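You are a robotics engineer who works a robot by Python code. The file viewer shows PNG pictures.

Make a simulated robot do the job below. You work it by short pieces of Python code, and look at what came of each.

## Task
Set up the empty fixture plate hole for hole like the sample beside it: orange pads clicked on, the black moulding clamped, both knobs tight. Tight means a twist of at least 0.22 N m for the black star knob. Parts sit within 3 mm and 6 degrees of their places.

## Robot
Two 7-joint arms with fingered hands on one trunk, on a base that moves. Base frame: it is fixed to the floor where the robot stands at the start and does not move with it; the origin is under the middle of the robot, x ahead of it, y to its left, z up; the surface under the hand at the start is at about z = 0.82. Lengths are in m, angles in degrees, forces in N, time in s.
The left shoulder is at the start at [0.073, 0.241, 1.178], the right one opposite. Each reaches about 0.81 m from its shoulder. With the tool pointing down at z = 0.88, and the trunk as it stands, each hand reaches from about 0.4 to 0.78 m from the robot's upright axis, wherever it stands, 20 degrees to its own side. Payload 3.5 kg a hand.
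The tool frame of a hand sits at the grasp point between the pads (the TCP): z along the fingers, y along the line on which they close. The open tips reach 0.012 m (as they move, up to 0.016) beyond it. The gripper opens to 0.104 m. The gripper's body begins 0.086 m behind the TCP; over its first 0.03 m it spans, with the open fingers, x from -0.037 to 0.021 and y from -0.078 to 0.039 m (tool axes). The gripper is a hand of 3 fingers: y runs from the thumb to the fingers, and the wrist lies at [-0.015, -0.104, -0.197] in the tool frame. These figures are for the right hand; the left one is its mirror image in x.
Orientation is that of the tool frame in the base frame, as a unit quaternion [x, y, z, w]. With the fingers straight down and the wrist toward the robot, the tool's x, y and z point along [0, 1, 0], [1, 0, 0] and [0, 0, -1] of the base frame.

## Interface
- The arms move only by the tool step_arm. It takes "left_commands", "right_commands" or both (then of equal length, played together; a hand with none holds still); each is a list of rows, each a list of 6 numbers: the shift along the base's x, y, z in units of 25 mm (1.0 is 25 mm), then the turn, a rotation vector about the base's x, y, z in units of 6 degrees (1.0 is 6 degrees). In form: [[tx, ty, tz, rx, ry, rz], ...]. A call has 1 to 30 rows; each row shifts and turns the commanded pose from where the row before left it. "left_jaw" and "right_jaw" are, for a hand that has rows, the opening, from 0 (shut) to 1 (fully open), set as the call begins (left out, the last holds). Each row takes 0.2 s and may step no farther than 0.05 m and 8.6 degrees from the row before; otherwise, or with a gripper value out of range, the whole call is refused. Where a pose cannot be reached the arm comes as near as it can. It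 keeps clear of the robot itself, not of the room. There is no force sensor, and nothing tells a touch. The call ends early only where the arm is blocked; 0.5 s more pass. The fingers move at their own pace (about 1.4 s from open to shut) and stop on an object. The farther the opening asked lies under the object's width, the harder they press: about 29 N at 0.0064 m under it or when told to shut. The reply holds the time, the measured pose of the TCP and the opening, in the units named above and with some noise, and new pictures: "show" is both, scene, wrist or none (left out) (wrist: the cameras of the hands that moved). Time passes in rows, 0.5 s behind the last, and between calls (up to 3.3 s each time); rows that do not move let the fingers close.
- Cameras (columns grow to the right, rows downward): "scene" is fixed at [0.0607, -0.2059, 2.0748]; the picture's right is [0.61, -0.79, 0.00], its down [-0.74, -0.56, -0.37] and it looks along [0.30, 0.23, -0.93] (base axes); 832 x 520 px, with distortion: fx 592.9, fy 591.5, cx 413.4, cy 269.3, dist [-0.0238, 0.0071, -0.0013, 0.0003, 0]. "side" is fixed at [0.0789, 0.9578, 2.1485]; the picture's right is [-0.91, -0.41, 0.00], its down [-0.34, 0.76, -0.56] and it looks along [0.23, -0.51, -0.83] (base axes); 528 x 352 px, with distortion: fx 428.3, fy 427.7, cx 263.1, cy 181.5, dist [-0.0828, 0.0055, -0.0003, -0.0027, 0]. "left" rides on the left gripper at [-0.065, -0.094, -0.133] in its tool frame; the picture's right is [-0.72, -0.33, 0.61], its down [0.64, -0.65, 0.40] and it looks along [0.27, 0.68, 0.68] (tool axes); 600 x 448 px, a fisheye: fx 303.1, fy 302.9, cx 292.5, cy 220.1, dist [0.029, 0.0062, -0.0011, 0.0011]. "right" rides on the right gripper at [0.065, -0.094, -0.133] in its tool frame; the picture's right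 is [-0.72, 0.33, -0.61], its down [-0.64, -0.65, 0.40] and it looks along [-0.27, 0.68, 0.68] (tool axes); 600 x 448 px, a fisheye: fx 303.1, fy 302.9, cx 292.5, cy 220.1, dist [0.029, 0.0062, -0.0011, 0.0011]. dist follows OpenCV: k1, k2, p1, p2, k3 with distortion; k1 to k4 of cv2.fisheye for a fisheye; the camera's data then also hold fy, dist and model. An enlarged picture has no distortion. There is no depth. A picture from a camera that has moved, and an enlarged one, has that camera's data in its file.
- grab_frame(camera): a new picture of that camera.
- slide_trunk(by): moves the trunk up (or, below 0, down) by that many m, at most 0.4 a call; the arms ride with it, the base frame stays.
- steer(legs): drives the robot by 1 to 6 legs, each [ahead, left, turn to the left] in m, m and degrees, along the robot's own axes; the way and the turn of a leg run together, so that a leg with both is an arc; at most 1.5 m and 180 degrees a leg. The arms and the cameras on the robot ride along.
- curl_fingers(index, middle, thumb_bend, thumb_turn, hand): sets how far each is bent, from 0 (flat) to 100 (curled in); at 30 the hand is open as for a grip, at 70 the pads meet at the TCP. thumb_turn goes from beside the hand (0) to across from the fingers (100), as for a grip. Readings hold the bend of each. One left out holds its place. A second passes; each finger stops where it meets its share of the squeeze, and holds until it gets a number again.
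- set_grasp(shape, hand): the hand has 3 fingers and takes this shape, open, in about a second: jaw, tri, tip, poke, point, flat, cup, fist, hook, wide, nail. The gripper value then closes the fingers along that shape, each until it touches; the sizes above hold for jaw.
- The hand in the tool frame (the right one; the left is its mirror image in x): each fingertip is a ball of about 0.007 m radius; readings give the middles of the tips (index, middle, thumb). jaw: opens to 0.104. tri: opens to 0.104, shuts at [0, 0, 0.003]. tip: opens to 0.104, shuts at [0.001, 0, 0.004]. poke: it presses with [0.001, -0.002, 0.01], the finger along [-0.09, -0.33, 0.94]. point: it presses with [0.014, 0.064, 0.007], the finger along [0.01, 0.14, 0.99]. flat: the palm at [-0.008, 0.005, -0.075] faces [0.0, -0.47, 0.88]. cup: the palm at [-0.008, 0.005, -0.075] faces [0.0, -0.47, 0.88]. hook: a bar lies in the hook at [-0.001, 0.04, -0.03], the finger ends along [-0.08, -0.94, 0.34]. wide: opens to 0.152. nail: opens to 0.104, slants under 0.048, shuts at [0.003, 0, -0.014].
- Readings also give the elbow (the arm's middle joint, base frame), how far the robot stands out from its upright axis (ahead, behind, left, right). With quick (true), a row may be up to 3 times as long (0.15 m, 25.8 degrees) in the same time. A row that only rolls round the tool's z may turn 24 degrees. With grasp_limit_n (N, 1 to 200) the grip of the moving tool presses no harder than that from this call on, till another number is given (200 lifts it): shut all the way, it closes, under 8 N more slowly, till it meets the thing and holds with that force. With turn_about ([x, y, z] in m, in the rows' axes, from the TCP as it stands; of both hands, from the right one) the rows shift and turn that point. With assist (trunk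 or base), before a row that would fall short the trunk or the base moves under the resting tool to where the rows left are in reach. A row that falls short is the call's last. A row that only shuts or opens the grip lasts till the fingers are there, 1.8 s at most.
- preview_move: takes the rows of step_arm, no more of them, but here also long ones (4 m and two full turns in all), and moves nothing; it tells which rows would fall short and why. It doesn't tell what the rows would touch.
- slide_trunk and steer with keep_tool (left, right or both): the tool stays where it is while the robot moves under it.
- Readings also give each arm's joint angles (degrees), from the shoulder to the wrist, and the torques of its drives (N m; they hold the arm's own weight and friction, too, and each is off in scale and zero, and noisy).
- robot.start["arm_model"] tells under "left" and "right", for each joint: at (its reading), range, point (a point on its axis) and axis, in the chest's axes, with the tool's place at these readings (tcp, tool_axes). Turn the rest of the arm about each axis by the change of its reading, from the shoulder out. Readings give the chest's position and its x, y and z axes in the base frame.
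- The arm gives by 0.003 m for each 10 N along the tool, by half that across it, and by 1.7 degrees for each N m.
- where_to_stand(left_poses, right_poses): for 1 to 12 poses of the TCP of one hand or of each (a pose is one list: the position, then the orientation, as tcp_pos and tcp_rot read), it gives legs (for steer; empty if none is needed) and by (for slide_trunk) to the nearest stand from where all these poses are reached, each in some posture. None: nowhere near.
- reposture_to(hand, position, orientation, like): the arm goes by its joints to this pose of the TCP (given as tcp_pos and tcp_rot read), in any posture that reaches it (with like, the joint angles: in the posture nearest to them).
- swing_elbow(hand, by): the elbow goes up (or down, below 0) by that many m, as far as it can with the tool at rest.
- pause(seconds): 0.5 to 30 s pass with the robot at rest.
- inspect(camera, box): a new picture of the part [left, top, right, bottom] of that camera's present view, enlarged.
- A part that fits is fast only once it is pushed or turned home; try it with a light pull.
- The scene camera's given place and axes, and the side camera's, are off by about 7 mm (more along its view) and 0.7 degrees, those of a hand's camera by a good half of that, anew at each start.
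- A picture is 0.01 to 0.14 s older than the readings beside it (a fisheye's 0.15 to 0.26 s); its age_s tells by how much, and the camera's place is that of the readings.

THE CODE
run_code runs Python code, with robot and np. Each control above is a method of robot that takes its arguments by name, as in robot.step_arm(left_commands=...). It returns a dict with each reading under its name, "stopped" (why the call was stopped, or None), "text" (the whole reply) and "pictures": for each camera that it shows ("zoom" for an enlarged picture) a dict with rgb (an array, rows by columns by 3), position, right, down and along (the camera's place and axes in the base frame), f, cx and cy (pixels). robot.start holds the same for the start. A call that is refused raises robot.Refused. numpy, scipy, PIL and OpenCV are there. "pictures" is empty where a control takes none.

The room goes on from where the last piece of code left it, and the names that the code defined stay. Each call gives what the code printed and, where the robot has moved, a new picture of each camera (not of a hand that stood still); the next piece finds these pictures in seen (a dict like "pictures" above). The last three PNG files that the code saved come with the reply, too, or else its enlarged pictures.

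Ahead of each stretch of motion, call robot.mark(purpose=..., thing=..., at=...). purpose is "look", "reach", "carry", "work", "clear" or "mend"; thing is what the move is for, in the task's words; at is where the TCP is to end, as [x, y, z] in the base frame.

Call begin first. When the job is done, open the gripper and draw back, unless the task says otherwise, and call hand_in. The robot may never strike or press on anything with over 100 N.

Request:
begin()

```text
The code runs in /workdir/runs/start0.
clock: 0.0
left_tcp_pos: [0.4729, 0.0986, 1.0608]
left_tcp_rot: [0.706, 0.708, 0.0, 0.0]
left_gripper_width: 0.1035
left_shape: jaw
left_bend: [30.0, 30.0, 30.0, 97.0]
left_fingertips: [[-0.0057, 0.0582, 0.0029], [0.0112, 0.0585, 0.0038], [-0.0004, -0.0587, 0.0019]]
left_joint angles: [93.1, 31.6, -67.3, 122.3, 58.2, -105.8, 78.9]
left_joint torques: [13.0, 0.97, 5.97, -0.62, -0.53, 0.25, 0.06]
left_elbow: [0.3457, 0.3771, 1.1639]
right_tcp_pos: [0.507, -0.2804, 0.9814]
right_tcp_rot: [0.707, 0.707, 0.0, 0.0]
right_gripper_width: 0.1038
right_shape: jaw
right_bend: [30.0, 30.0, 30.0, 97.0]
right_fingertips: [[0.0056, 0.0585, 0.0034], [-0.0103, 0.0594, 0.0037], [0.0004, -0.0587, 0.0021]]
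right_joint angles: [55.4, 55.6, -36.7, 121.4, 49.0, -89.6, 45.8]
right_joint torques: [9.9, 3.8, 3.23, 1.8, -0.38, 0.32, -0.18]
right_elbow: [0.2238, -0.4766, 1.069]
trunk travel left (down, up): [-0.275, 0.479]
robot x, y, heading: [0.0047, -0.0013, -0.1]
stands out: [0.584, 0.24, 0.445, 0.556]
chest position: [0.0518, -0.0001, 1.1813]
chest axes: [[0.989, 0.0, -0.1482], [0.0, 1.0, 0.0], [0.1482, 0.0, 0.989]]
at 0 s; pictures: scene, right, left, side
```

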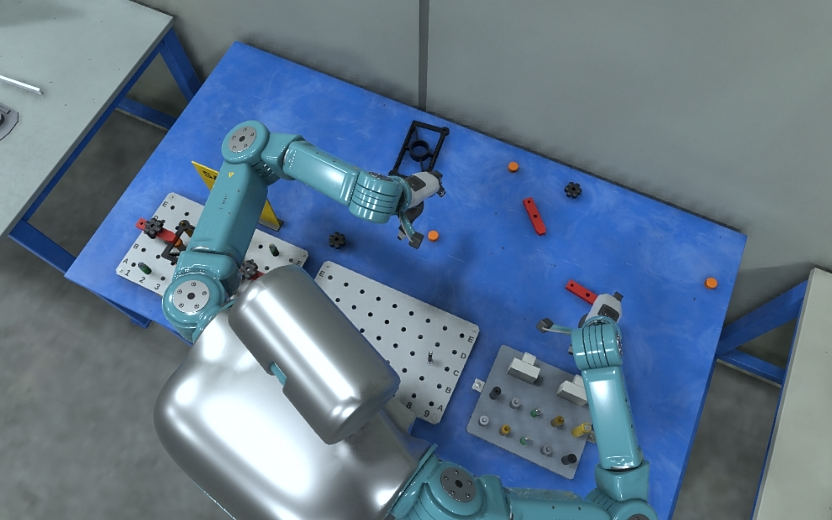

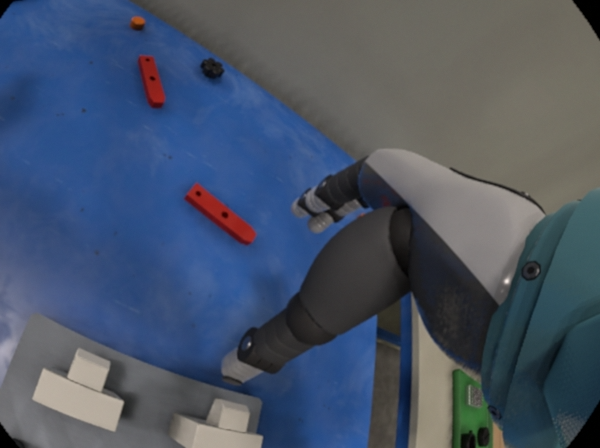

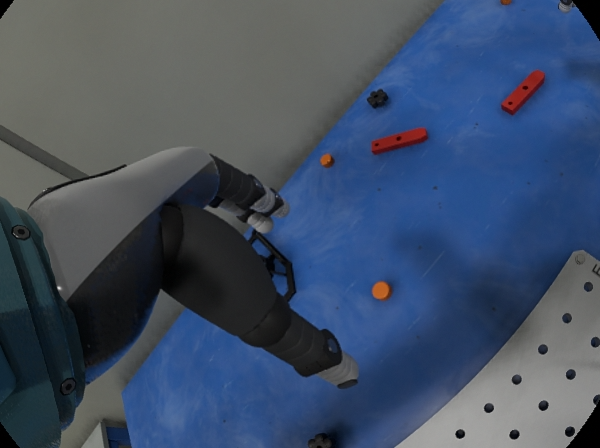

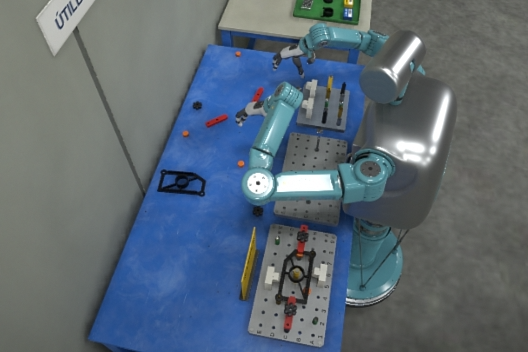

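```python
print(robot.start.keys())
print(robot.start['text'] if 'text' in robot.start else '')
for k,v in robot.start['pictures'].items():
    print(k,{a:(b if a!='rgb' else b.shape) for a,b in v.items()})
print(robot.start['arm_model'])
r=robot.inspect(camera='side',box=[235,215,355,352])
r=robot.inspect(camera='scene',box=[100,160,320,320])
r=robot.inspect(camera='scene',box=[460,330,610,490])
```

```text
dict_keys(['stopped', 'text', 'clock', 'left_tcp_pos', 'left_tcp_rot', 'left_gripper_width', 'left_shape', 'left_bend', 'left_fingertips', 'left_joint angles', 'left_joint torques', 'left_elbow', 'right_tcp_pos', 'right_tcp_rot', 'right_gripper_width', 'right_shape', 'right_bend', 'right_fingertips', 'right_joint angles', 'right_joint torques', 'right_elbow', 'trunk travel left (down, up)', 'robot x, y, heading', 'stands out', 'chest position', 'chest axes', 'pictures', 'arm_model'])
clock: 0.0
left_tcp_pos: [0.4729, 0.0986, 1.0608]
left_tcp_rot: [0.706, 0.708, 0.0, 0.0]
left_gripper_width: 0.1035
left_shape: jaw
left_bend: [30.0, 30.0, 30.0, 97.0]
left_fingertips: [[-0.0057, 0.0582, 0.0029], [0.0112, 0.0585, 0.0038], [-0.0004, -0.0587, 0.0019]]
left_joint angles: [93.1, 31.6, -67.3, 122.3, 58.2, -105.8, 78.9]
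left_joint torques: [13.0, 0.97, 5.97, -0.62, -0.53, 0.25, 0.06]
left_elbow: [0.3457, 0.3771, 1.1639]
right_tcp_pos: [0.507, -0.2804, 0.9814]
right_tcp_rot: [0.707, 0.707, 0.0, 0.0]
right_gripper_width: 0.1038
right_shape: jaw
right_bend: [30.0, 30.0, 30.0, 97.0]
right_fingertips: [[0.0056, 0.0585, 0.0034], [-0.0103, 0.0594, 0.0037], [0.0004, -0.0587, 0.0021]]
right_joint angles: [55.4, 55.6, -36.7, 121.4, 49.0, -89.6, 45.8]
right_joint torques: [9.9, 3.8, 3.23, 1.8, -0.38, 0.32, -0.18]
right_elbow: [0.2238, -0.4766, 1.069]
trunk travel left (down, up): [-0.275, 0.479]
robot x, y, heading: [0.0047, -0.0013, -0.1]
stands out: [0.584, 0.24, 0.445, 0.556]
chest position: [0.0518, -0.0001, 1.1813]
chest axes: [[0.989, 0.0, -0.1482], [0.0, 1.0, 0.0], [0.1482, 0.0, 0.989]]
scene {'position': array([ 0.0607, -0.2059,  2.0748]), 'right': array([ 0.6074, -0.7944,  0.    ]), 'down': array([-0.7373, -0.5637, -0.3724]), 'along': array([ 0.2958,  0.2262, -0.9281]), 'f': 592.9, 'cx': 413.4, 'cy': 269.3, 'fy': 591.5, 'dist': array([-0.0238,  0.0071, -0.0013,  0.0003,  0.    ]), 'model': 'radial', 'age_s': 0.054, 'rgb': (520, 832, 3)}
right {'position': array([ 0.4124, -0.2151,  1.1135]), 'right': array([ 0.3254, -0.7182,  0.6151]), 'down': array([-0.6516, -0.6416, -0.4045]), 'along': array([ 0.6852, -0.2693, -0.6768]), 'f': 303.1, 'cx': 292.5, 'cy': 220.1, 'fy': 302.9, 'dist': array([ 0.029 ,  0.0062, -0.0011,  0.0011]), 'model': 'fisheye', 'age_s': 0.188, 'rgb': (448, 600, 3)}
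left {'position': array([0.3777, 0.0337, 1.1937]), 'right': array([-0.3257, -0.7195, -0.6133]), 'down': array([-0.6538,  0.6401, -0.4036]), 'along': array([ 0.683 ,  0.2695, -0.6788]), 'f': 303.1, 'cx': 292.5, 'cy': 220.1, 'fy': 302.9, 'dist': array([ 0.029 ,  0.0062, -0.0011,  0.0011]), 'model': 'fisheye', 'age_s': 0.204, 'rgb': (448, 600, 3)}
side {'position': array([0.0789, 0.9578, 2.1485]), 'right': array([-0.913 , -0.4079,  0.    ]), 'down': array([-0.339 ,  0.7589, -0.5559]), 'along': array([ 0.2268, -0.5076, -0.8312]), 'f': 428.3, 'cx': 263.1, 'cy': 181.5, 'fy': 427.7, 'dist': array([-0.0828,  0.0055, -0.0003, -0.0027,  0.    ]), 'model': 'radial', 'age_s': 0.052, 'rgb': (352, 528, 3)}
{'left': {'at': [93.1, 31.64, -67.33, 122.3, 58.17, -105.77, 78.92], 'range': [[-66.0, 170.0], [-23.0, 147.0], [-147.0, 147.0], [2.0, 144.0], [-164.0, 164.0], [-115.0, 115.0], [-172.0, 172.0]], 'point': [[0.02, 0.1735, 0.0], [0.02, 0.2405, 0.0], [0.0969, 0.288, 0.0042], [0.2897, 0.3762, 0.0257], [0.3118, 0.2927, 0.0619], [0.2998, 0.1139, 0.123], [0.339, 0.114, 0.0844]], 'axis': [[0.0, -1.0, 0.0], [-0.0541, 0.0, 0.9985], [-0.8501, -0.5246, -0.0461], [0.2518, -0.3281, -0.9105], [0.0633, 0.9444, -0.3228], [-0.6877, -0.1931, -0.6999], [-0.7132, -0.0004, 0.7009]], 'slides': [False, False, False, False, False, False, False], 'tcp': [0.4323, 0.0989, -0.0566], 'tool_axes': [[-0.001, 1.0, -0.0003], [0.989, 0.001, 0.1478], [0.1478, -0.0002, -0.989]]}, 'right': {'at': [55.43, 55.58, -36.72, 121.37, 48.96, -89.6, 45.84], 'range': [[-66.0, 170.0], [-23.0, 147.0], [-147.0, 147.0], [2.0, 144.0], [-164.0, 164.0], [-115.0, 115.0], [-172.0, 172.0]], 'point': [[0.02, -0.1735, 0.0], [0.02, -0.2405, 0.0], [0.0621, -0.3152, -0.029], [0.1851, -0.4796, -0.0858], [0.2533, -0.4308, -0.0442], [0.3466, -0.2949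, 0.0489], [0.3858, -0.2949, 0.0103]], 'axis': [[0.0, -1.0, 0.0], [-0.5674, 0.0, -0.8234], [0.4655, -0.8249, -0.3207], [-0.2052, -0.4531, 0.8675], [0.4928, 0.718, 0.4916], [0.5031, -0.6961, 0.5123], [0.7134, -0.0002, -0.7008]], 'slides': [False, False, False, False, False, False, False], 'tcp': [0.4791, -0.2799, -0.1308], 'tool_axes': [[-0.0005, 1.0, -0.0007], [0.989, 0.0006, 0.148], [0.148, -0.0007, -0.989]]}}
at 0 s; pictures: 002_zoom.png, 003_zoom.png, 004_zoom.png
```

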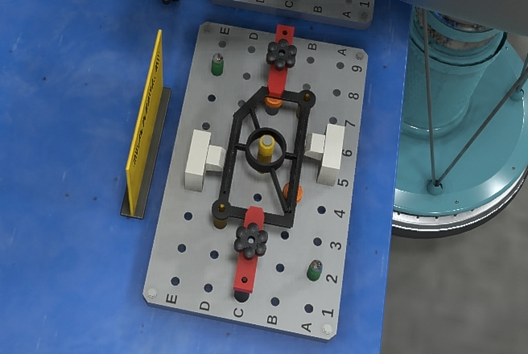

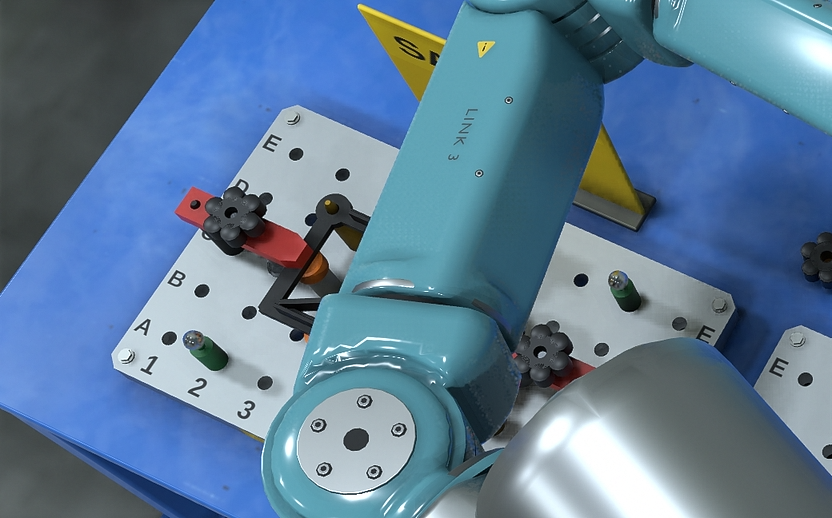

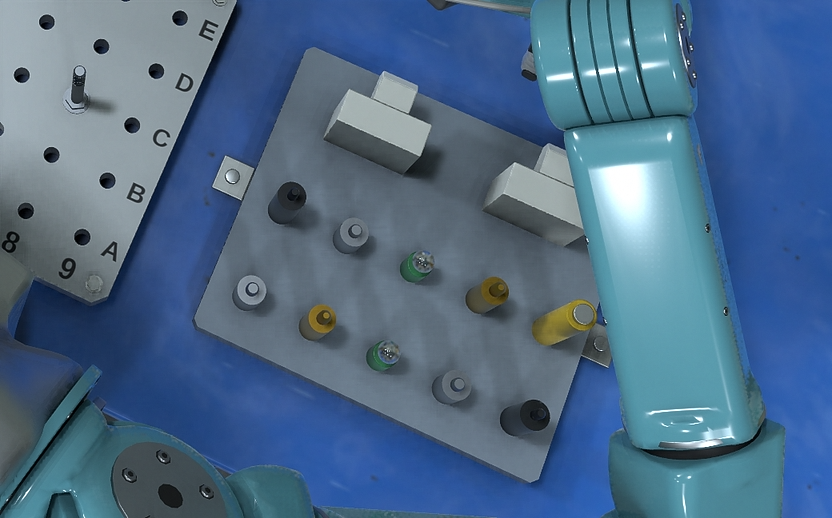

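```python
from PIL import Image
import cv2
def zoom(cam,box,name=None,sc=1):
    r=robot.inspect(camera=cam,box=box)
    p=r['pictures']['zoom']
    if name:
        im=Image.fromarray(p['rgb'])
        if sc!=1: im=im.resize((int(im.width*sc),int(im.height*sc)),Image.LANCZOS)
        im.save(name)
    return p
p1=zoom('side',[255,220,343,279],'a1.png',2)
p2=zoom('side',[250,255,338,314],'a2.png',2)
p3=zoom('side',[245,290,333,349],'a3.png',2)
print({a:(b if a!='rgb' else b.shape) for a,b in p1.items()})
```

```text
{'position': array([0.0789, 0.9578, 2.1485]), 'right': array([-0.913 , -0.4079,  0.    ]), 'down': array([-0.339 ,  0.7589, -0.5559]), 'along': array([ 0.2268, -0.5076, -0.8312]), 'f': 2533.5, 'cx': 49.4, 'cy': -228.3, 'age_s': 0.052, 'rgb': (354, 528, 3)}
at 0 s; pictures: a1.png, a2.png, a3.png
```

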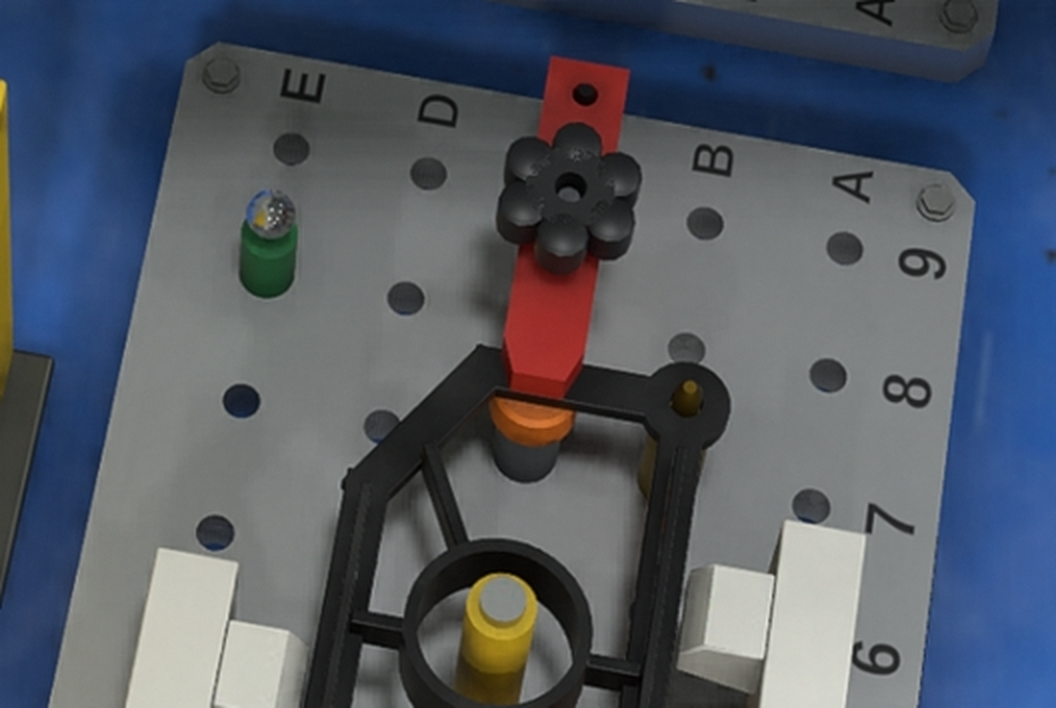

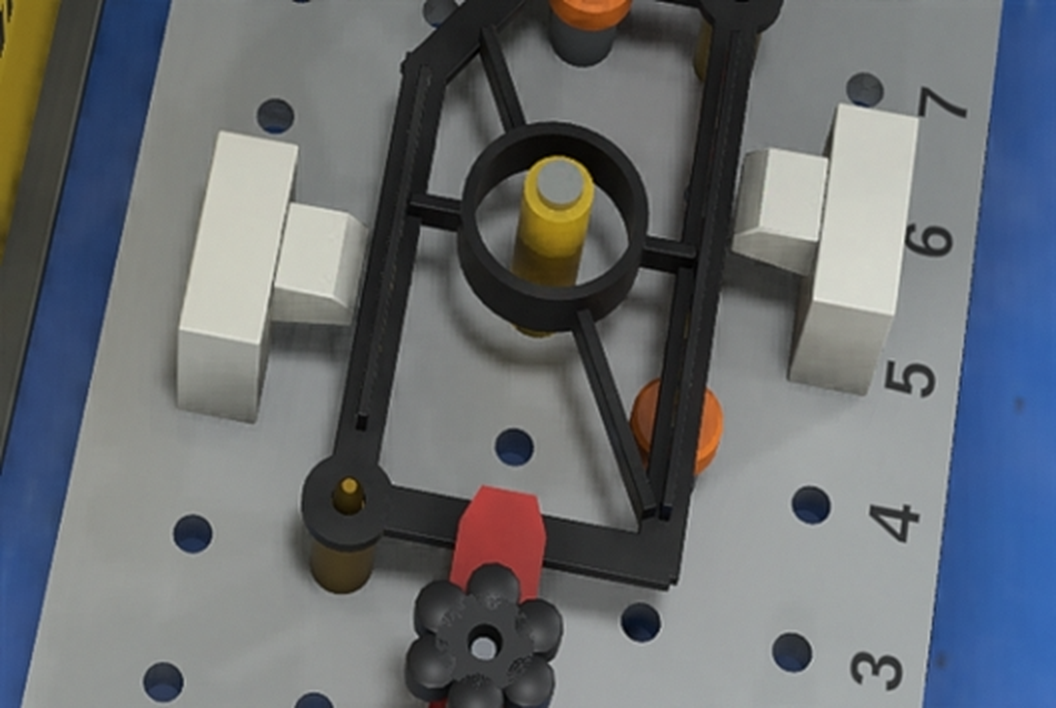

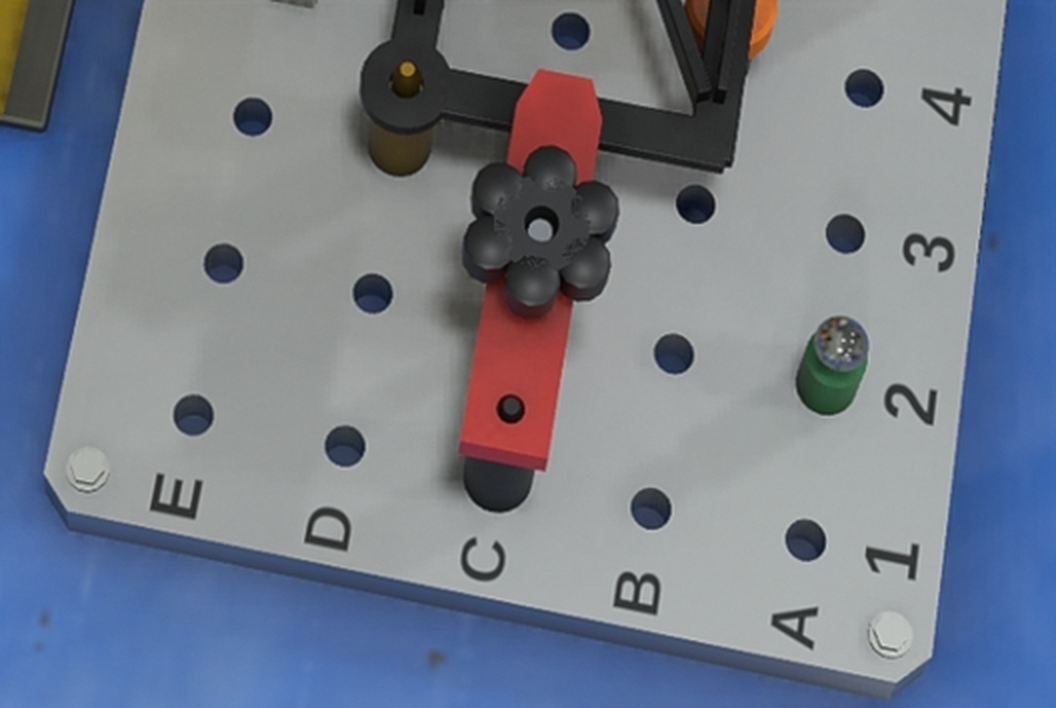

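```python
p1=zoom('scene',[465,345,604,432],'a1.png',1.4)
p2=zoom('scene',[465,395,604,482],'a2.png',1.4)
p3=zoom('side',[285,72,373,131],'a3.png',2.2)
```

```text
at 0 s; pictures: a1.png, a2.png, a3.png
```

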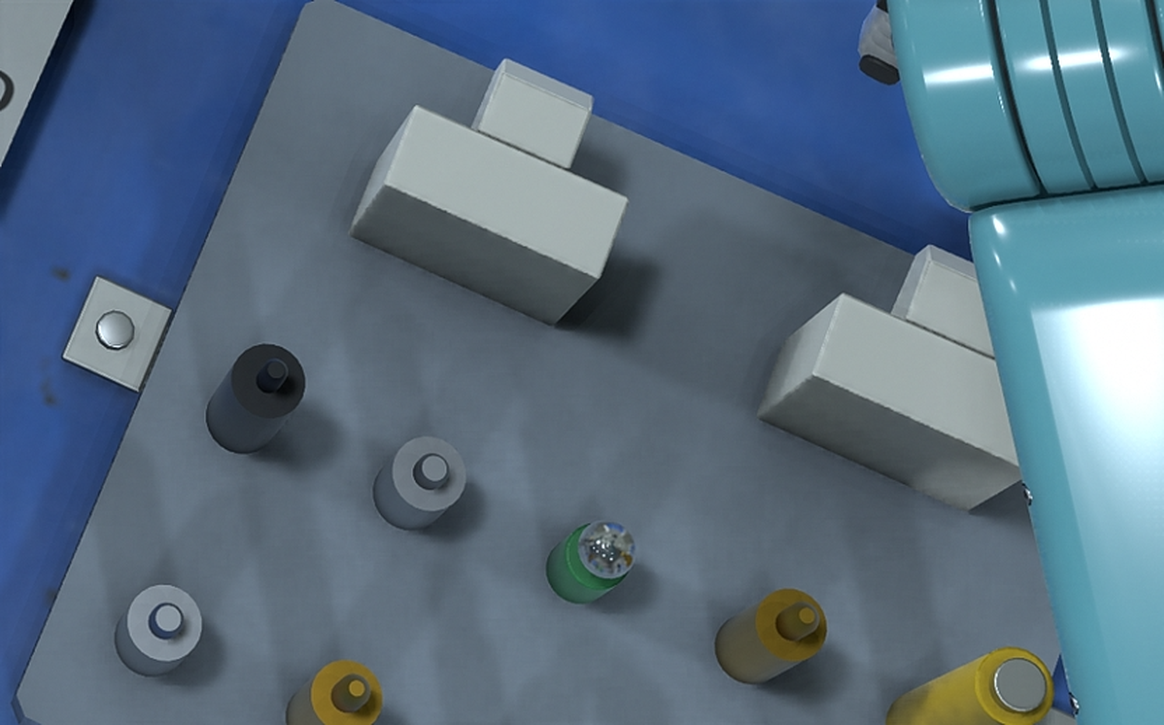

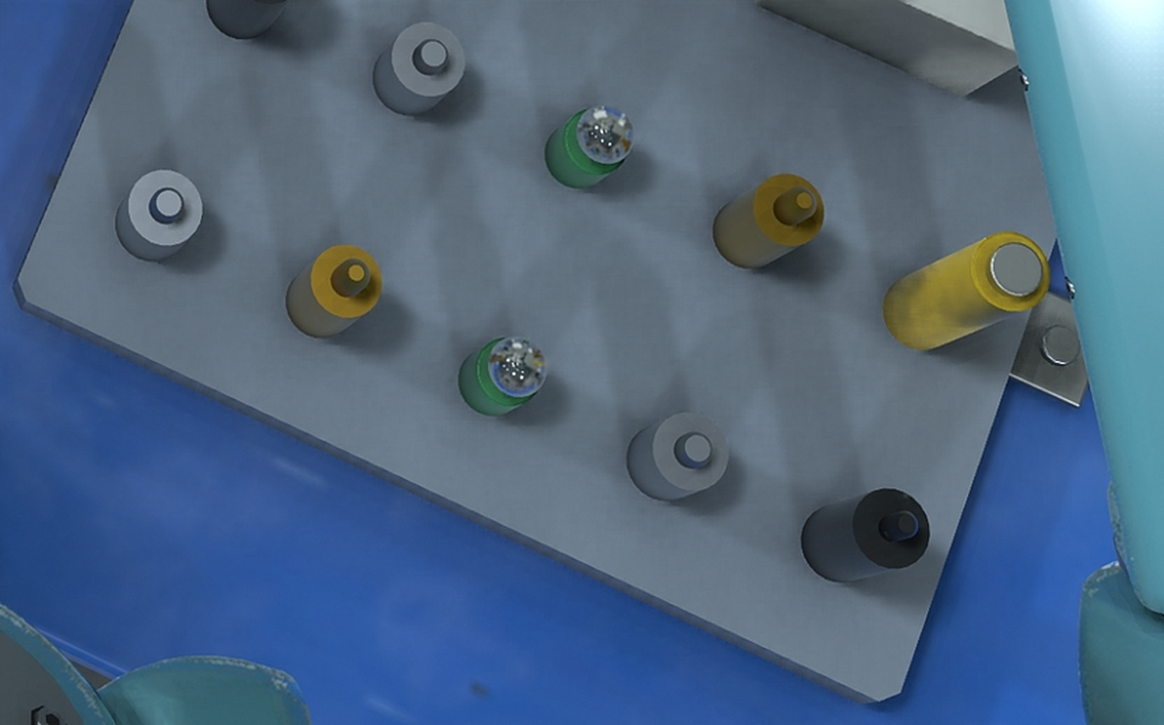

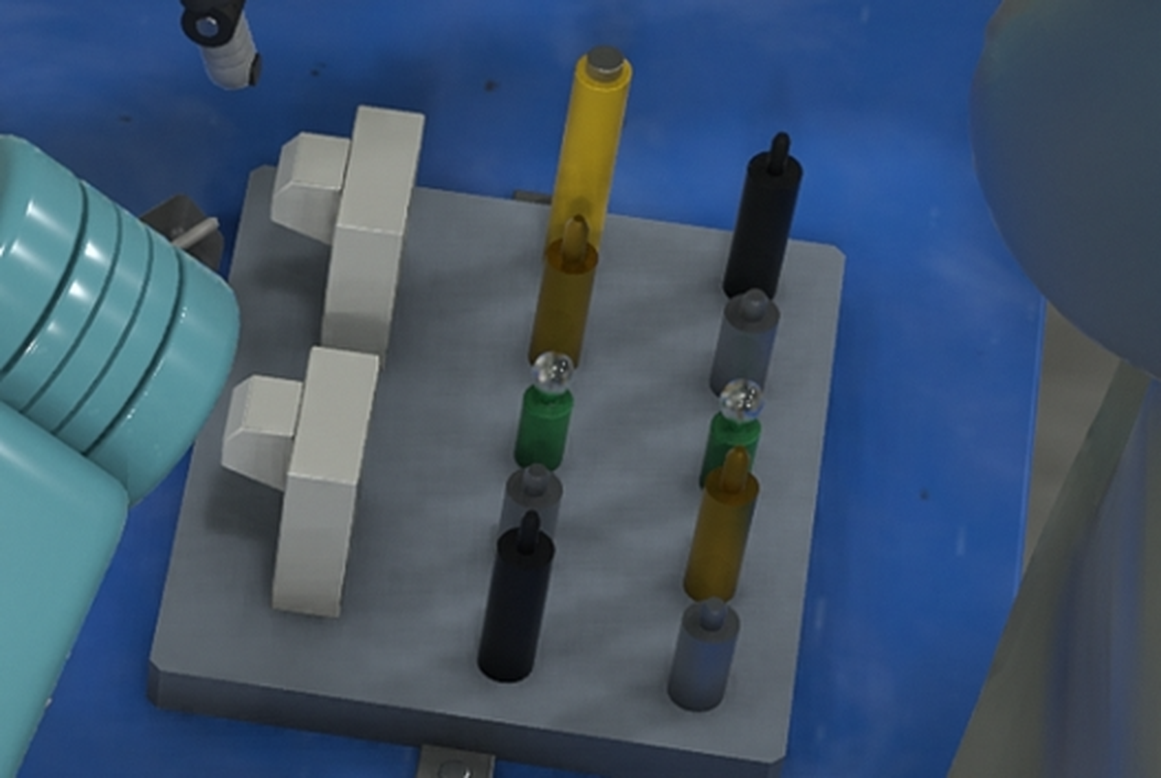

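```python
p1=zoom('scene',[105,200,244,287],'a1.png',1.4)
p2=zoom('scene',[300,250,500,430],'a2.png',1.4)
p3=zoom('side',[262,125,362,235],'a3.png',2.2)
```

```text
at 0 s; pictures: a1.png, a2.png, a3.png
```

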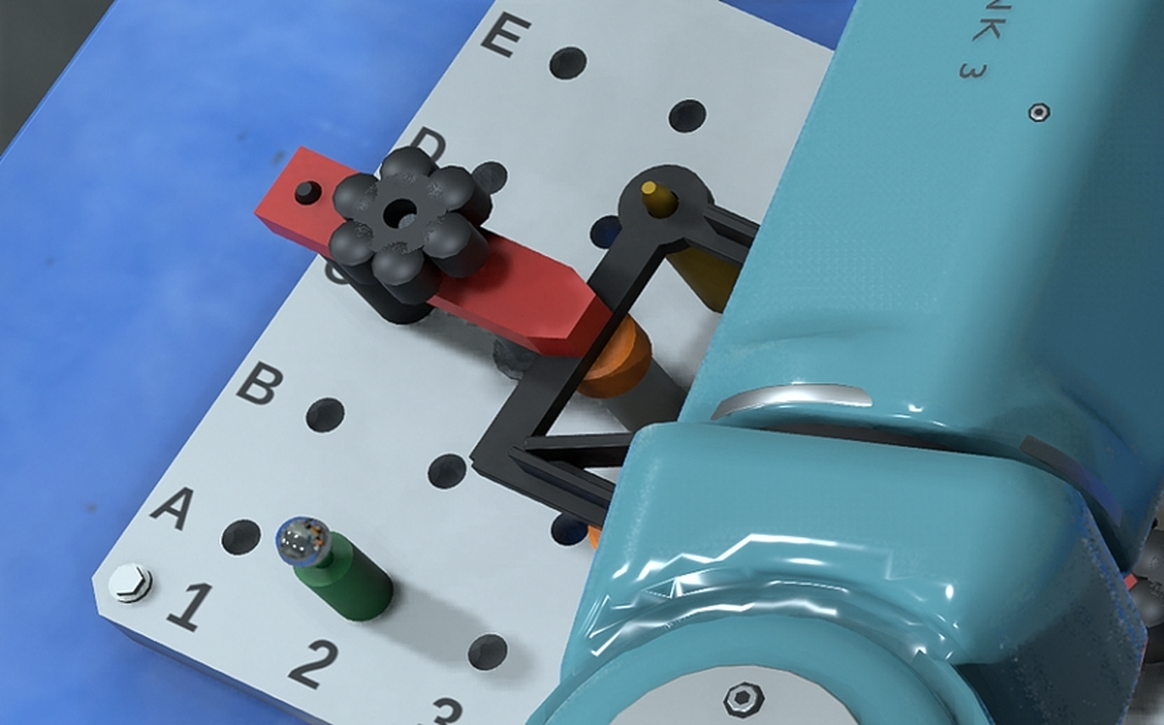

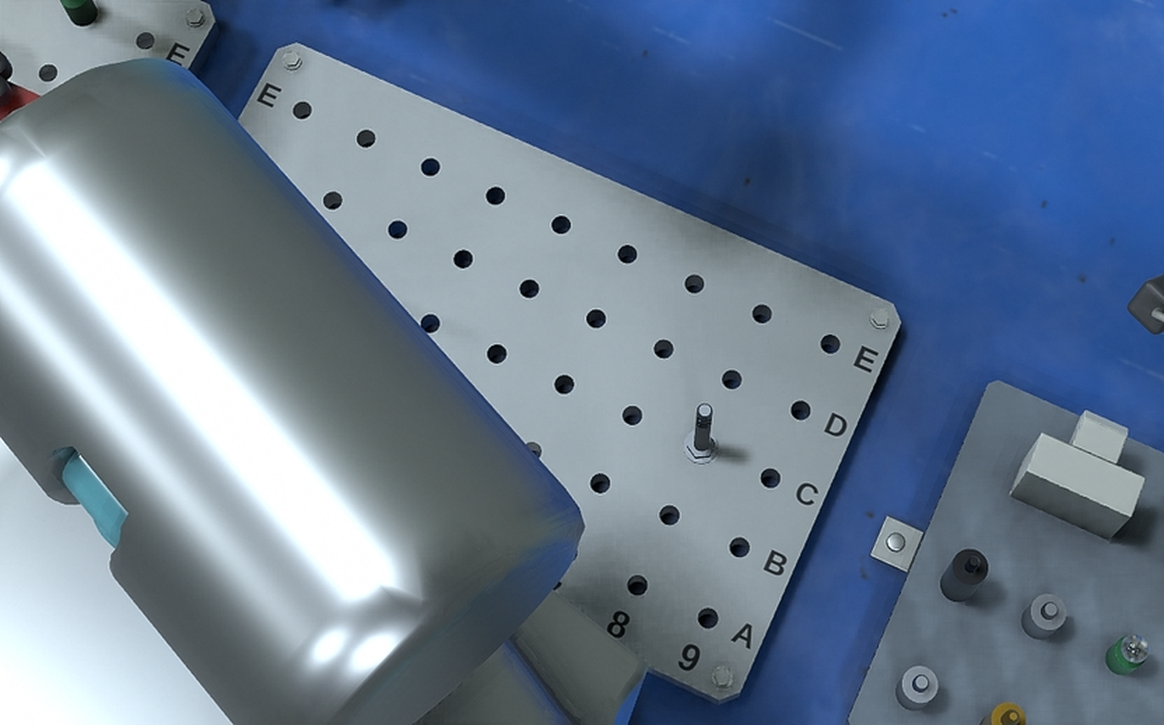

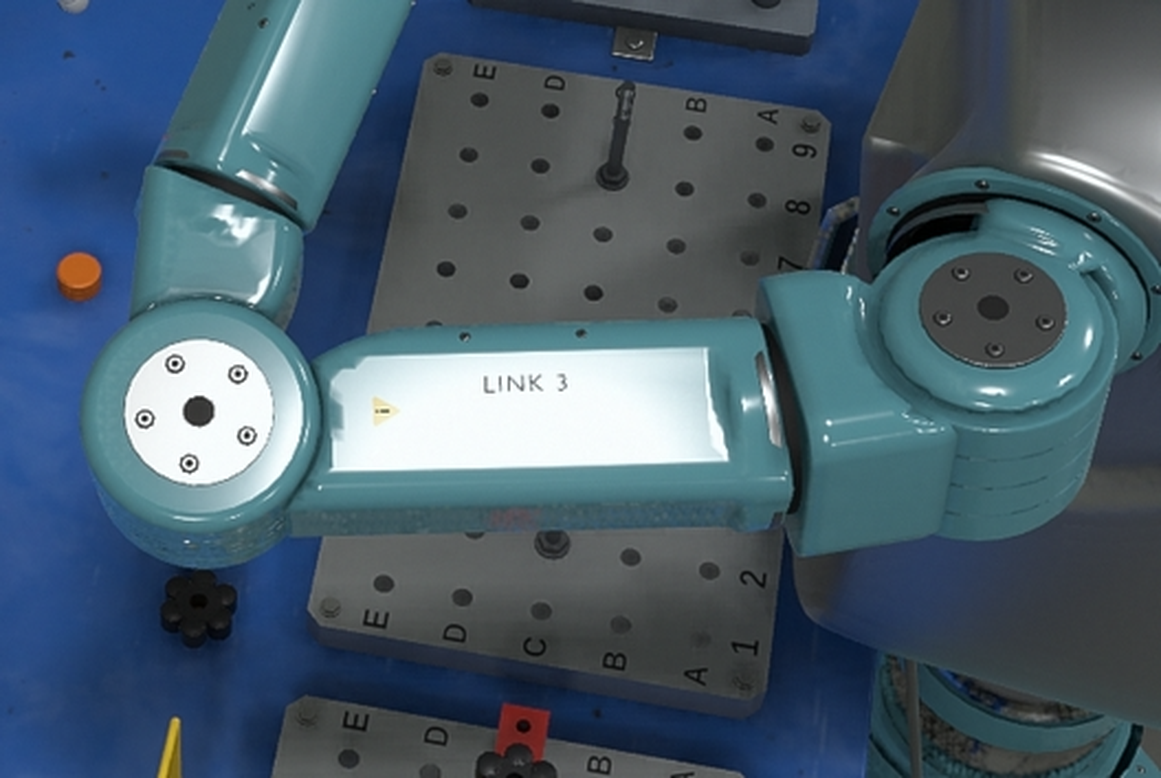

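```python
p1=zoom('scene',[360,110,499,197],'a1.png',1.4)
p2=zoom('scene',[480,155,619,242],'a2.png',1.4)
p3=zoom('side',[140,155,228,214],'a3.png',2.2)
```

```text
at 0 s; pictures: a1.png, a2.png, a3.png
```

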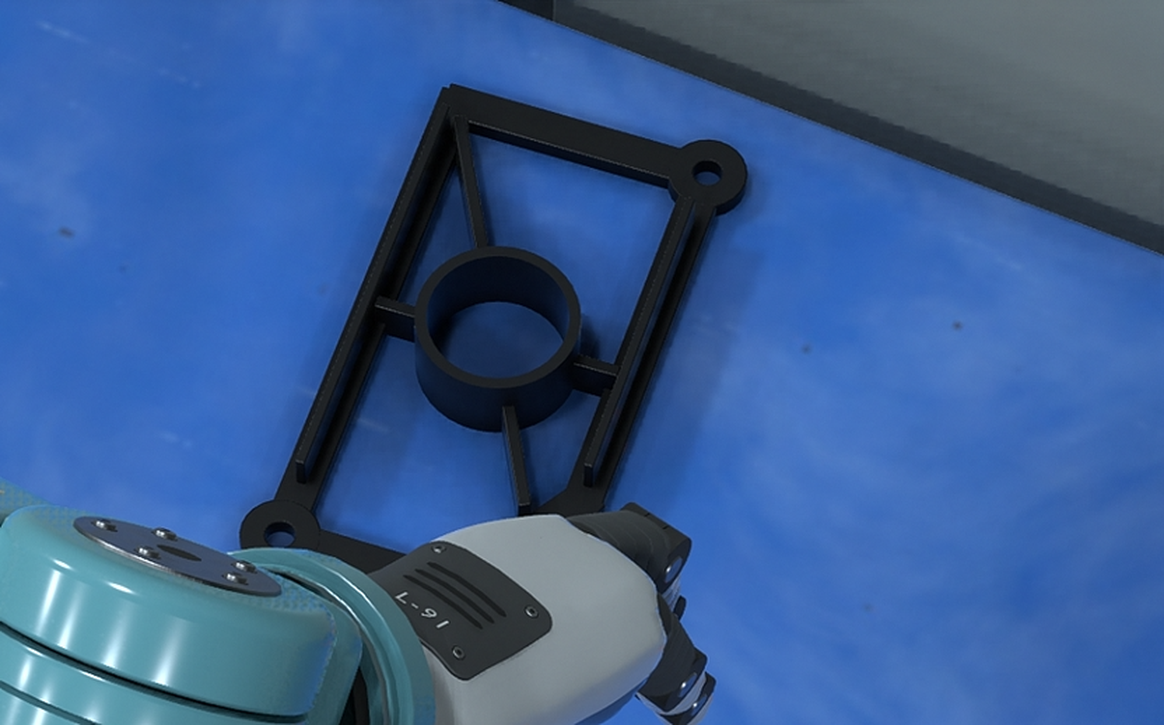

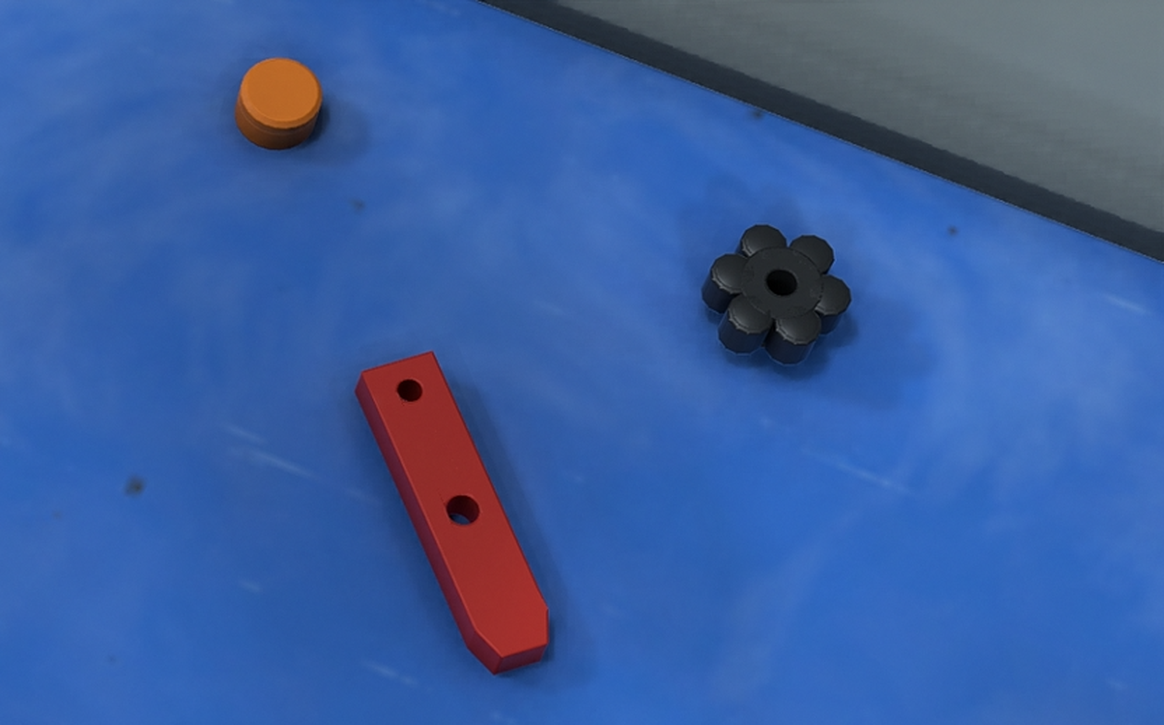

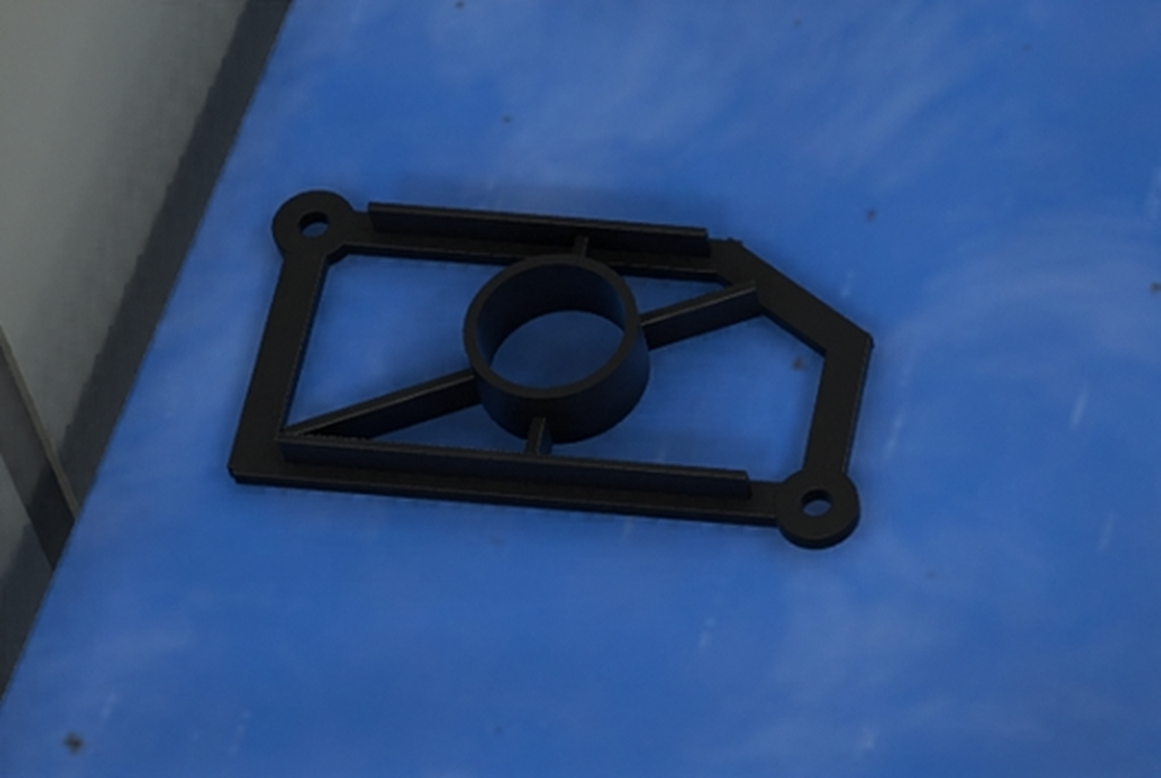

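```python
import numpy as np, cv2
from scipy.spatial.transform import Rotation as Rot
from scipy.optimize import least_squares
np.set_printoptions(precision=4,suppress=True,linewidth=150)
S0=robot.start['pictures']
def camR(p): 
    R=np.array([p['right'],p['down'],p['along']]).T
    u,s,vt=np.linalg.svd(R); return u@vt
def norm_xy(p,uv):
    uv=np.atleast_2d(np.array(uv,float))
    K=np.array([[p['f'],0,p['cx']],[0,p.get('fy',p['f']),p['cy']],[0,0,1]])
    if 'dist' in p and p.get('model')=='fisheye':
        return cv2.fisheye.undistortPoints(uv[:,None,:],K,np.array(p['dist']))[:,0]
    if 'dist' in p:
        return cv2.undistortPoints(uv[:,None,:],K,np.array(p['dist']))[:,0]
    return (uv-[p['cx'],p['cy']])/p['f']
def ray(p,uv):
    n=norm_xy(p,uv); d=np.c_[n,np.ones(len(n))]@camR(p).T
    return d/np.linalg.norm(d,axis=1)[:,None]
def onz(p,uv,z):
    d=ray(p,uv); t=(z-p['position'][2])/d[:,2]
    return p['position']+d*t[:,None]
def proj(p,X):
    X=np.atleast_2d(X); c=(X-p['position'])@camR(p)
    K=np.array([[p['f'],0,p['cx']],[0,p.get('fy',p['f']),p['cy']],[0,0,1]])
    if p.get('model')=='fisheye':
        return cv2.fisheye.projectPoints(c[:,None,:].astype(float),np.zeros(3),np.zeros(3),K,np.array(p['dist']))[0][:,0]
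    if 'dist' in p:
        return cv2.projectPoints(c[:,None,:].astype(float),np.zeros(3),np.zeros(3),K,np.array(p['dist']))[0][:,0]
    return c[:,:2]/c[:,2:]*p['f']+[p['cx'],p['cy']]
def tri(obs):
    A=np.zeros((3,3));b=np.zeros(3)
    for p,uv in obs:
        d=ray(p,uv)[0];M=np.eye(3)-np.outer(d,d);A+=M;b+=M@p['position']
    X=np.linalg.solve(A,b)
    res=[np.linalg.norm(np.cross(X-p['position'],ray(p,uv)[0])) for p,uv in obs]
    return X,np.array(res)
zs=zoom('scene',[300,250,500,430]); zd=zoom('side',[262,125,362,235])
print(zs['rgb'].shape,zd['rgb'].shape)
for n,a,b in [('E9',(830,344),(480,100)),('A9',(707,618),(763,145)),('E1',(302,110),(384,583)),('E6',(627,254),(446,269)),('B8',(669,515),(684,189))]:
    print(n,tri([(zs,np.array(a)/1.4),(zd,np.array(b)/2.2)]))
for n,a,b in [('pad1',(433,236),(241,164)),('pad2',(513,166),(186,133)),('pad3',(711,283),(237,54)),('knob1',(338,240),(257,211)),('knob2',(572,189),(197,105)),('bar1',(534,216),(216,120)),('mould',(419,149),(181,181)),('yellow',(582,429),(331,76))]:
    print(n,tri([(S0['scene'],a),(S0['side'],b)]))
print(onz(S0['scene'],[(65,275),(236,41),(747,236),(675,519),(582,291),(500,345),(466,431),(574,478),(196,163),(282,226)],0.82))
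```

```text
(518, 832, 3) (354, 528, 3)
E9 (array([ 0.3935, -0.081 ,  0.8419]), array([0.0011, 0.0011]))
A9 (array([ 0.2381, -0.1153,  0.8413]), array([0.0006, 0.0006]))
E1 (array([0.3235, 0.2301, 0.8423]), array([0.0017, 0.0017]))
E6 (array([0.3673, 0.0358, 0.8421]), array([0.0012, 0.0012]))
B8 (array([ 0.2681, -0.068 ,  0.8419]), array([0.0009, 0.0009]))
pad1 (array([0.5502, 0.1123, 0.8285]), array([0.0014, 0.0014]))
pad2 (array([0.8151, 0.0683, 0.8363]), array([0.0013, 0.0013]))
pad3 (array([ 0.8429, -0.4569,  0.8249]), array([0.0016, 0.0016]))
knob1 (array([0.4072, 0.2784, 0.8343]), array([0.0013, 0.0013]))
knob2 (array([ 0.8453, -0.0795,  0.8421]), array([0.0002, 0.0002]))
bar1 (array([ 0.7378, -0.0455,  0.8305]), array([0.0011, 0.0011]))
mould (array([0.7155, 0.2782, 0.8368]), array([0.0009, 0.0009]))
yellow (array([ 0.3638, -0.3765,  0.9331]), array([0.0043, 0.0043]))
[[-0.0356  0.7246  0.82  ]
 [ 0.6992  0.8881  0.82  ]
 [ 1.003  -0.4714  0.82  ]
 [ 0.3513 -0.6304  0.82  ]
 [ 0.6491 -0.2337  0.82  ]
 [ 0.4338 -0.1573  0.82  ]
 [ 0.2406 -0.2047  0.82  ]
 [ 0.2968 -0.431   0.82  ]
 [ 0.3596  0.6978  0.82  ]
 [ 0.3602  0.4122  0.82  ]]
at 0 s; pictures: 017_zoom.png, 018_zoom.png
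```

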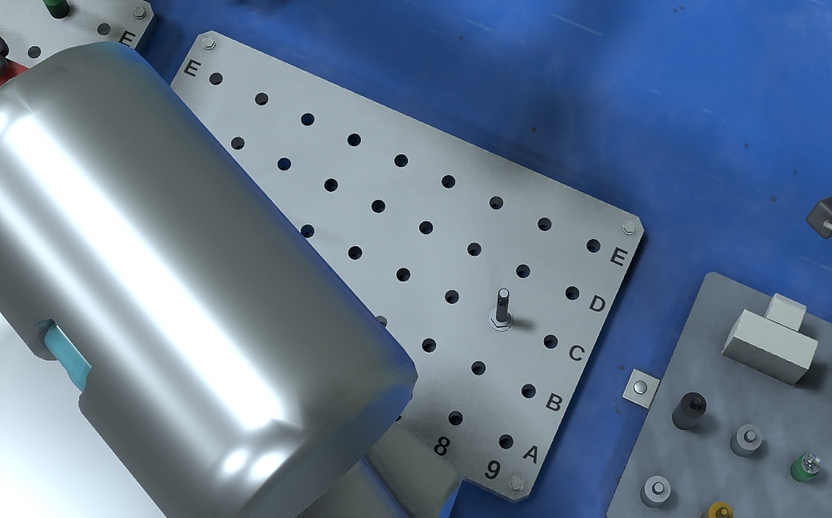

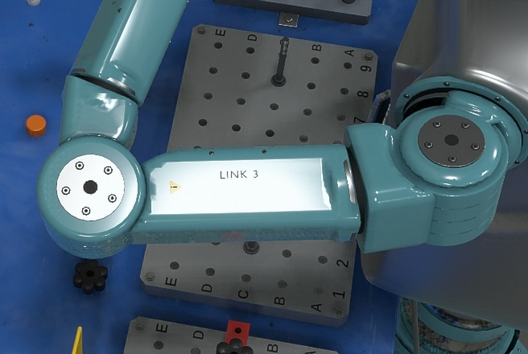

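```python
import os,io,contextlib
from scipy.ndimage import map_coordinates, gaussian_filter
PITCH=0.04
def plate_pt(P,name,dz=0):
    # P: x,y,z,yaw of C5 ; local a = row (A..E), b = column toward 1
    a=('ABCDE'.index(name[0])-2)*PITCH; b=(5-float(name[1:]))*PITCH
    c,s=np.cos(P[3]),np.sin(P[3])
    return np.array([P[0]+c*a-s*b,P[1]+s*a+c*b,P[2]+dz])
NAMES=[r+str(c) for r in 'ABCDE' for c in range(1,10)]
PE=np.array([0.2806,0.0577,0.842,np.radians(12.6)])
def gray(p):
    if '_g' not in p: p['_g']=gaussian_filter(p['rgb'][:,:,:2].astype(float).mean(2),0.7)
    return p['_g']
def circle_pts(C,r,n=36):
    t=np.linspace(0,2*np.pi,n,endpoint=False)
    return C+np.c_[r*np.cos(t),r*np.sin(t),0*t]
def find_hole(p,C,r=0.005,search=0.004,thr=4):
    """returns pixel of hole centre, radius, rms(px)"""
    g=gray(p);H,W=g.shape;C=np.array(C,float)
    if (C-p['position'])@p['along']<0.03: return None
    t=np.linspace(0,2*np.pi,48,endpoint=False);D=np.c_[np.cos(t),np.sin(t),0*t]
    ok=None
    for it,s in enumerate([search,search*0.5,0.0012,0.001]):
        rr=np.linspace(max(r-s,0.0005),r+s,41)
        X=C+D[:,None,:]*rr[None,:,None]
        uv=proj(p,X.reshape(-1,3))
        if uv.min()<1 or uv[:,0].max()>W-2 or uv[:,1].max()>H-2: return None
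        v=map_coordinates(g,[uv[:,1],uv[:,0]],order=1).reshape(48,41)
        dv=np.gradient(v,axis=1)
        k=dv[:,1:-1].argmax(1)+1
        a,b,c=dv[np.arange(48),k-1],dv[np.arange(48),k],dv[np.arange(48),k+1]
        # centroid of gradient near peak
        w=np.clip(dv-0.5*b[:,None],0,None)*(np.abs(np.arange(41)[None]-k[:,None])<=max(3,int(0.0008/(rr[1]-rr[0]))))
        re=(w*rr).sum(1)/np.maximum(w.sum(1),1e-9)
        Pp=D[:,:2]*re[:,None]
        f=lambda q:np.linalg.norm(Pp-q[:2],axis=1)-q[2]
        o=least_squares(f,[0,0,r],loss='cauchy',f_scale=0.0002)
        C[:2]+=o.x[:2]
        if it>0: r=o.x[2]
        res=f(o.x)
    con=np.median(v[:,-3:].mean(1)-v[:,:3].mean(1))
    return dict(uv=proj(p,C)[0],C=C,r=r,rms=np.sqrt(np.mean(res**2)),con=con)
def Z(cam,box):
    return robot.inspect(camera=cam,box=[float(b) for b in box])['pictures']['zoom']
zs=[Z('scene',b) for b in ([310,255,449,342],[370,290,509,377],[370,345,509,432],[105,185,244,272],[105,215,244,302],[190,215,329,302])]
zd=[Z('side',b) for b in ([268,125,356,184],[265,175,353,234],[255,220,343,279],[250,255,338,314],[245,290,333,349])]
for n,a,b in [('sE1',(568,63),(193,414)),('sA1',(240,537),(805,540)),('sB1',(324,414),(650,508))]:
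    pa=Z('scene',[105,200,244,287]);pb=Z('side',[245,290,333,349])
    print(n,tri([(pa,np.array(a)/1.4),(pb,np.array(b)/2)]))
for p in zs[:3]+zd[:2]:
    out=[]
    for n in NAMES:
        h=find_hole(p,plate_pt(PE,n))
        if h and h['rms']<0.0003 and h['con']>10: out.append((n,np.round((h['C']-plate_pt(PE,n))[:2]*1000,1).tolist(),round(h['r']*1000,2),round(h['rms']*1000,2)))
    print(out)
Image.fromarray(zs[0]['rgb']).save('a1.png')
```

```text
sE1 (array([0.2317, 0.6393, 0.8409]), array([0.0027, 0.0027]))
sA1 (array([0.0758, 0.6045, 0.8413]), array([0.0026, 0.0026]))
sB1 (array([0.1149, 0.6133, 0.8415]), array([0.0026, 0.0026]))
[('C4', [1.6, -0.6], np.float64(5.17), np.float64(0.12)), ('D2', [1.6, -0.9], np.float64(5.2), np.float64(0.02)), ('D3', [1.5, -0.8], np.float64(5.19), np.float64(0.02)), ('D4', [1.5, -0.7], np.float64(5.18), np.float64(0.02)), ('D5', [1.4, -0.5], np.float64(5.19), np.float64(0.02)), ('D6', [1.4, -0.4], np.float64(5.2), np.float64(0.03)), ('D7', [1.3, -0.3], np.float64(5.21), np.float64(0.03)), ('E1', [1.5, -1.0], np.float64(5.2), np.float64(0.03)), ('E2', [1.5, -0.9], np.float64(5.21), np.float64(0.03)), ('E3', [1.5, -0.8], np.float64(5.19), np.float64(0.03)), ('E4', [1.4, -0.7], np.float64(5.19), np.float64(0.02)), ('E5', [1.3, -0.5], np.float64(5.19), np.float64(0.03)), ('E6', [1.3, -0.4], np.float64(5.19), np.float64(0.03)), ('E7', [1.2, -0.3], np.float64(5.21), np.float64(0.02)), ('E8', [1.2, -0.2], np.float64(5.21), np.float64(0.03))]
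[('B7', [1.5, -0.3], np.float64(5.2), np.float64(0.02)), ('C5', [1.5, -0.6], np.float64(5.2), np.float64(0.03)), ('C6', [1.5, -0.5], np.float64(5.2), np.float64(0.03)), ('C7', [1.4, -0.3], np.float64(5.2), np.float64(0.02)), ('C9', [1.3, -0.1], np.float64(5.2), np.float64(0.03)), ('D5', [1.5, -0.6], np.float64(5.19), np.float64(0.03)), ('D6', [1.4, -0.5], np.float64(5.2), np.float64(0.02)), ('D7', [1.3, -0.4], np.float64(5.2), np.float64(0.03)), ('D8', [1.3, -0.3], np.float64(5.2), np.float64(0.03)), ('D9', [1.2, -0.2], np.float64(5.2), np.float64(0.02)), ('E4', [1.4, -0.8], np.float64(5.19), np.float64(0.03)), ('E5', [1.3, -0.6], np.float64(5.2), np.float64(0.02)), ('E6', [1.3, -0.5], np.float64(5.21), np.float64(0.03)), ('E7', [1.2, -0.4], np.float64(5.21), np.float64(0.03)), ('E8', [1.2, -0.3], np.float64(5.22), np.float64(0.02)), ('E9', [1.1, -0.2], np.float64(5.2), np.float64(0.02))]
[('A8', [1.6, -0.1], np.float64(5.2), np.float64(0.03)), ('A9', [1.6, -0.0], np.float64(5.21), np.float64(0.02)), ('B7', [1.5, -0.3], np.float64(5.21), np.float64(0.03)), ('B8', [1.5, -0.2], np.float64(5.21), np.float64(0.03)), ('B9', [1.5, -0.1], np.float64(5.2), np.float64(0.03)), ('C7', [1.4, -0.4], np.float64(5.21), np.float64(0.03)), ('C9', [1.4, -0.2], np.float64(5.2), np.float64(0.02)), ('D9', [1.3, -0.3], np.float64(5.21), np.float64(0.02))]
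[('A7', [-0.5, 0.0], np.float64(5.16), np.float64(0.08)), ('A8', [-0.4, 0.1], np.float64(5.13), np.float64(0.06)), ('A9', [-0.2, 0.3], np.float64(5.12), np.float64(0.06)), ('B6', [-0.7, -0.1], np.float64(5.15), np.float64(0.06)), ('B7', [-0.6, 0.0], np.float64(5.16), np.float64(0.06)), ('B8', [-0.5, 0.1], np.float64(5.12), np.float64(0.07)), ('B9', [-0.3, 0.2], np.float64(5.14), np.float64(0.05)), ('C6', [-0.8, -0.0], np.float64(5.13), np.float64(0.06)), ('C7', [-0.7, 0.0], np.float64(5.16), np.float64(0.05)), ('D6', [-1.0, -0.0], np.float64(5.14), np.float64(0.07)), ('D7', [-0.8, 0.1], np.float64(5.17), np.float64(0.08)), ('D8', [-0.7, 0.1], np.float64(5.13), np.float64(0.08)), ('D9', [-0.5, 0.2], np.float64(5.13), np.float64(0.06)), ('E6', [-1.1, -0.1], np.float64(5.14), np.float64(0.06)), ('E7', [-0.9, 0.1], np.float64(5.12), np.float64(0.07)), ('E8', [-0.8, 0.1], np.float64(5.14), np.float64(0.06)), ('E9', [-0.7, 0.2], np.float64(5.14), np.float64(0.07))]
[('A2', [-1.3, -0.5], np.float64(5.18), np.float64(0.05)), ('B1', [-1.4, -0.6], np.float64(5.18), np.float64(0.09)), ('B2', [-1.3, -0.5], np.float64(5.17), np.float64(0.05)), ('C1', [-1.6, -0.6], np.float64(5.17), np.float64(0.07)), ('D1', [-1.7, -0.6], np.float64(5.18), np.float64(0.07)), ('E1', [-1.8, -0.5], np.float64(5.18), np.float64(0.05))]
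at 0 s; pictures: a1.png
```

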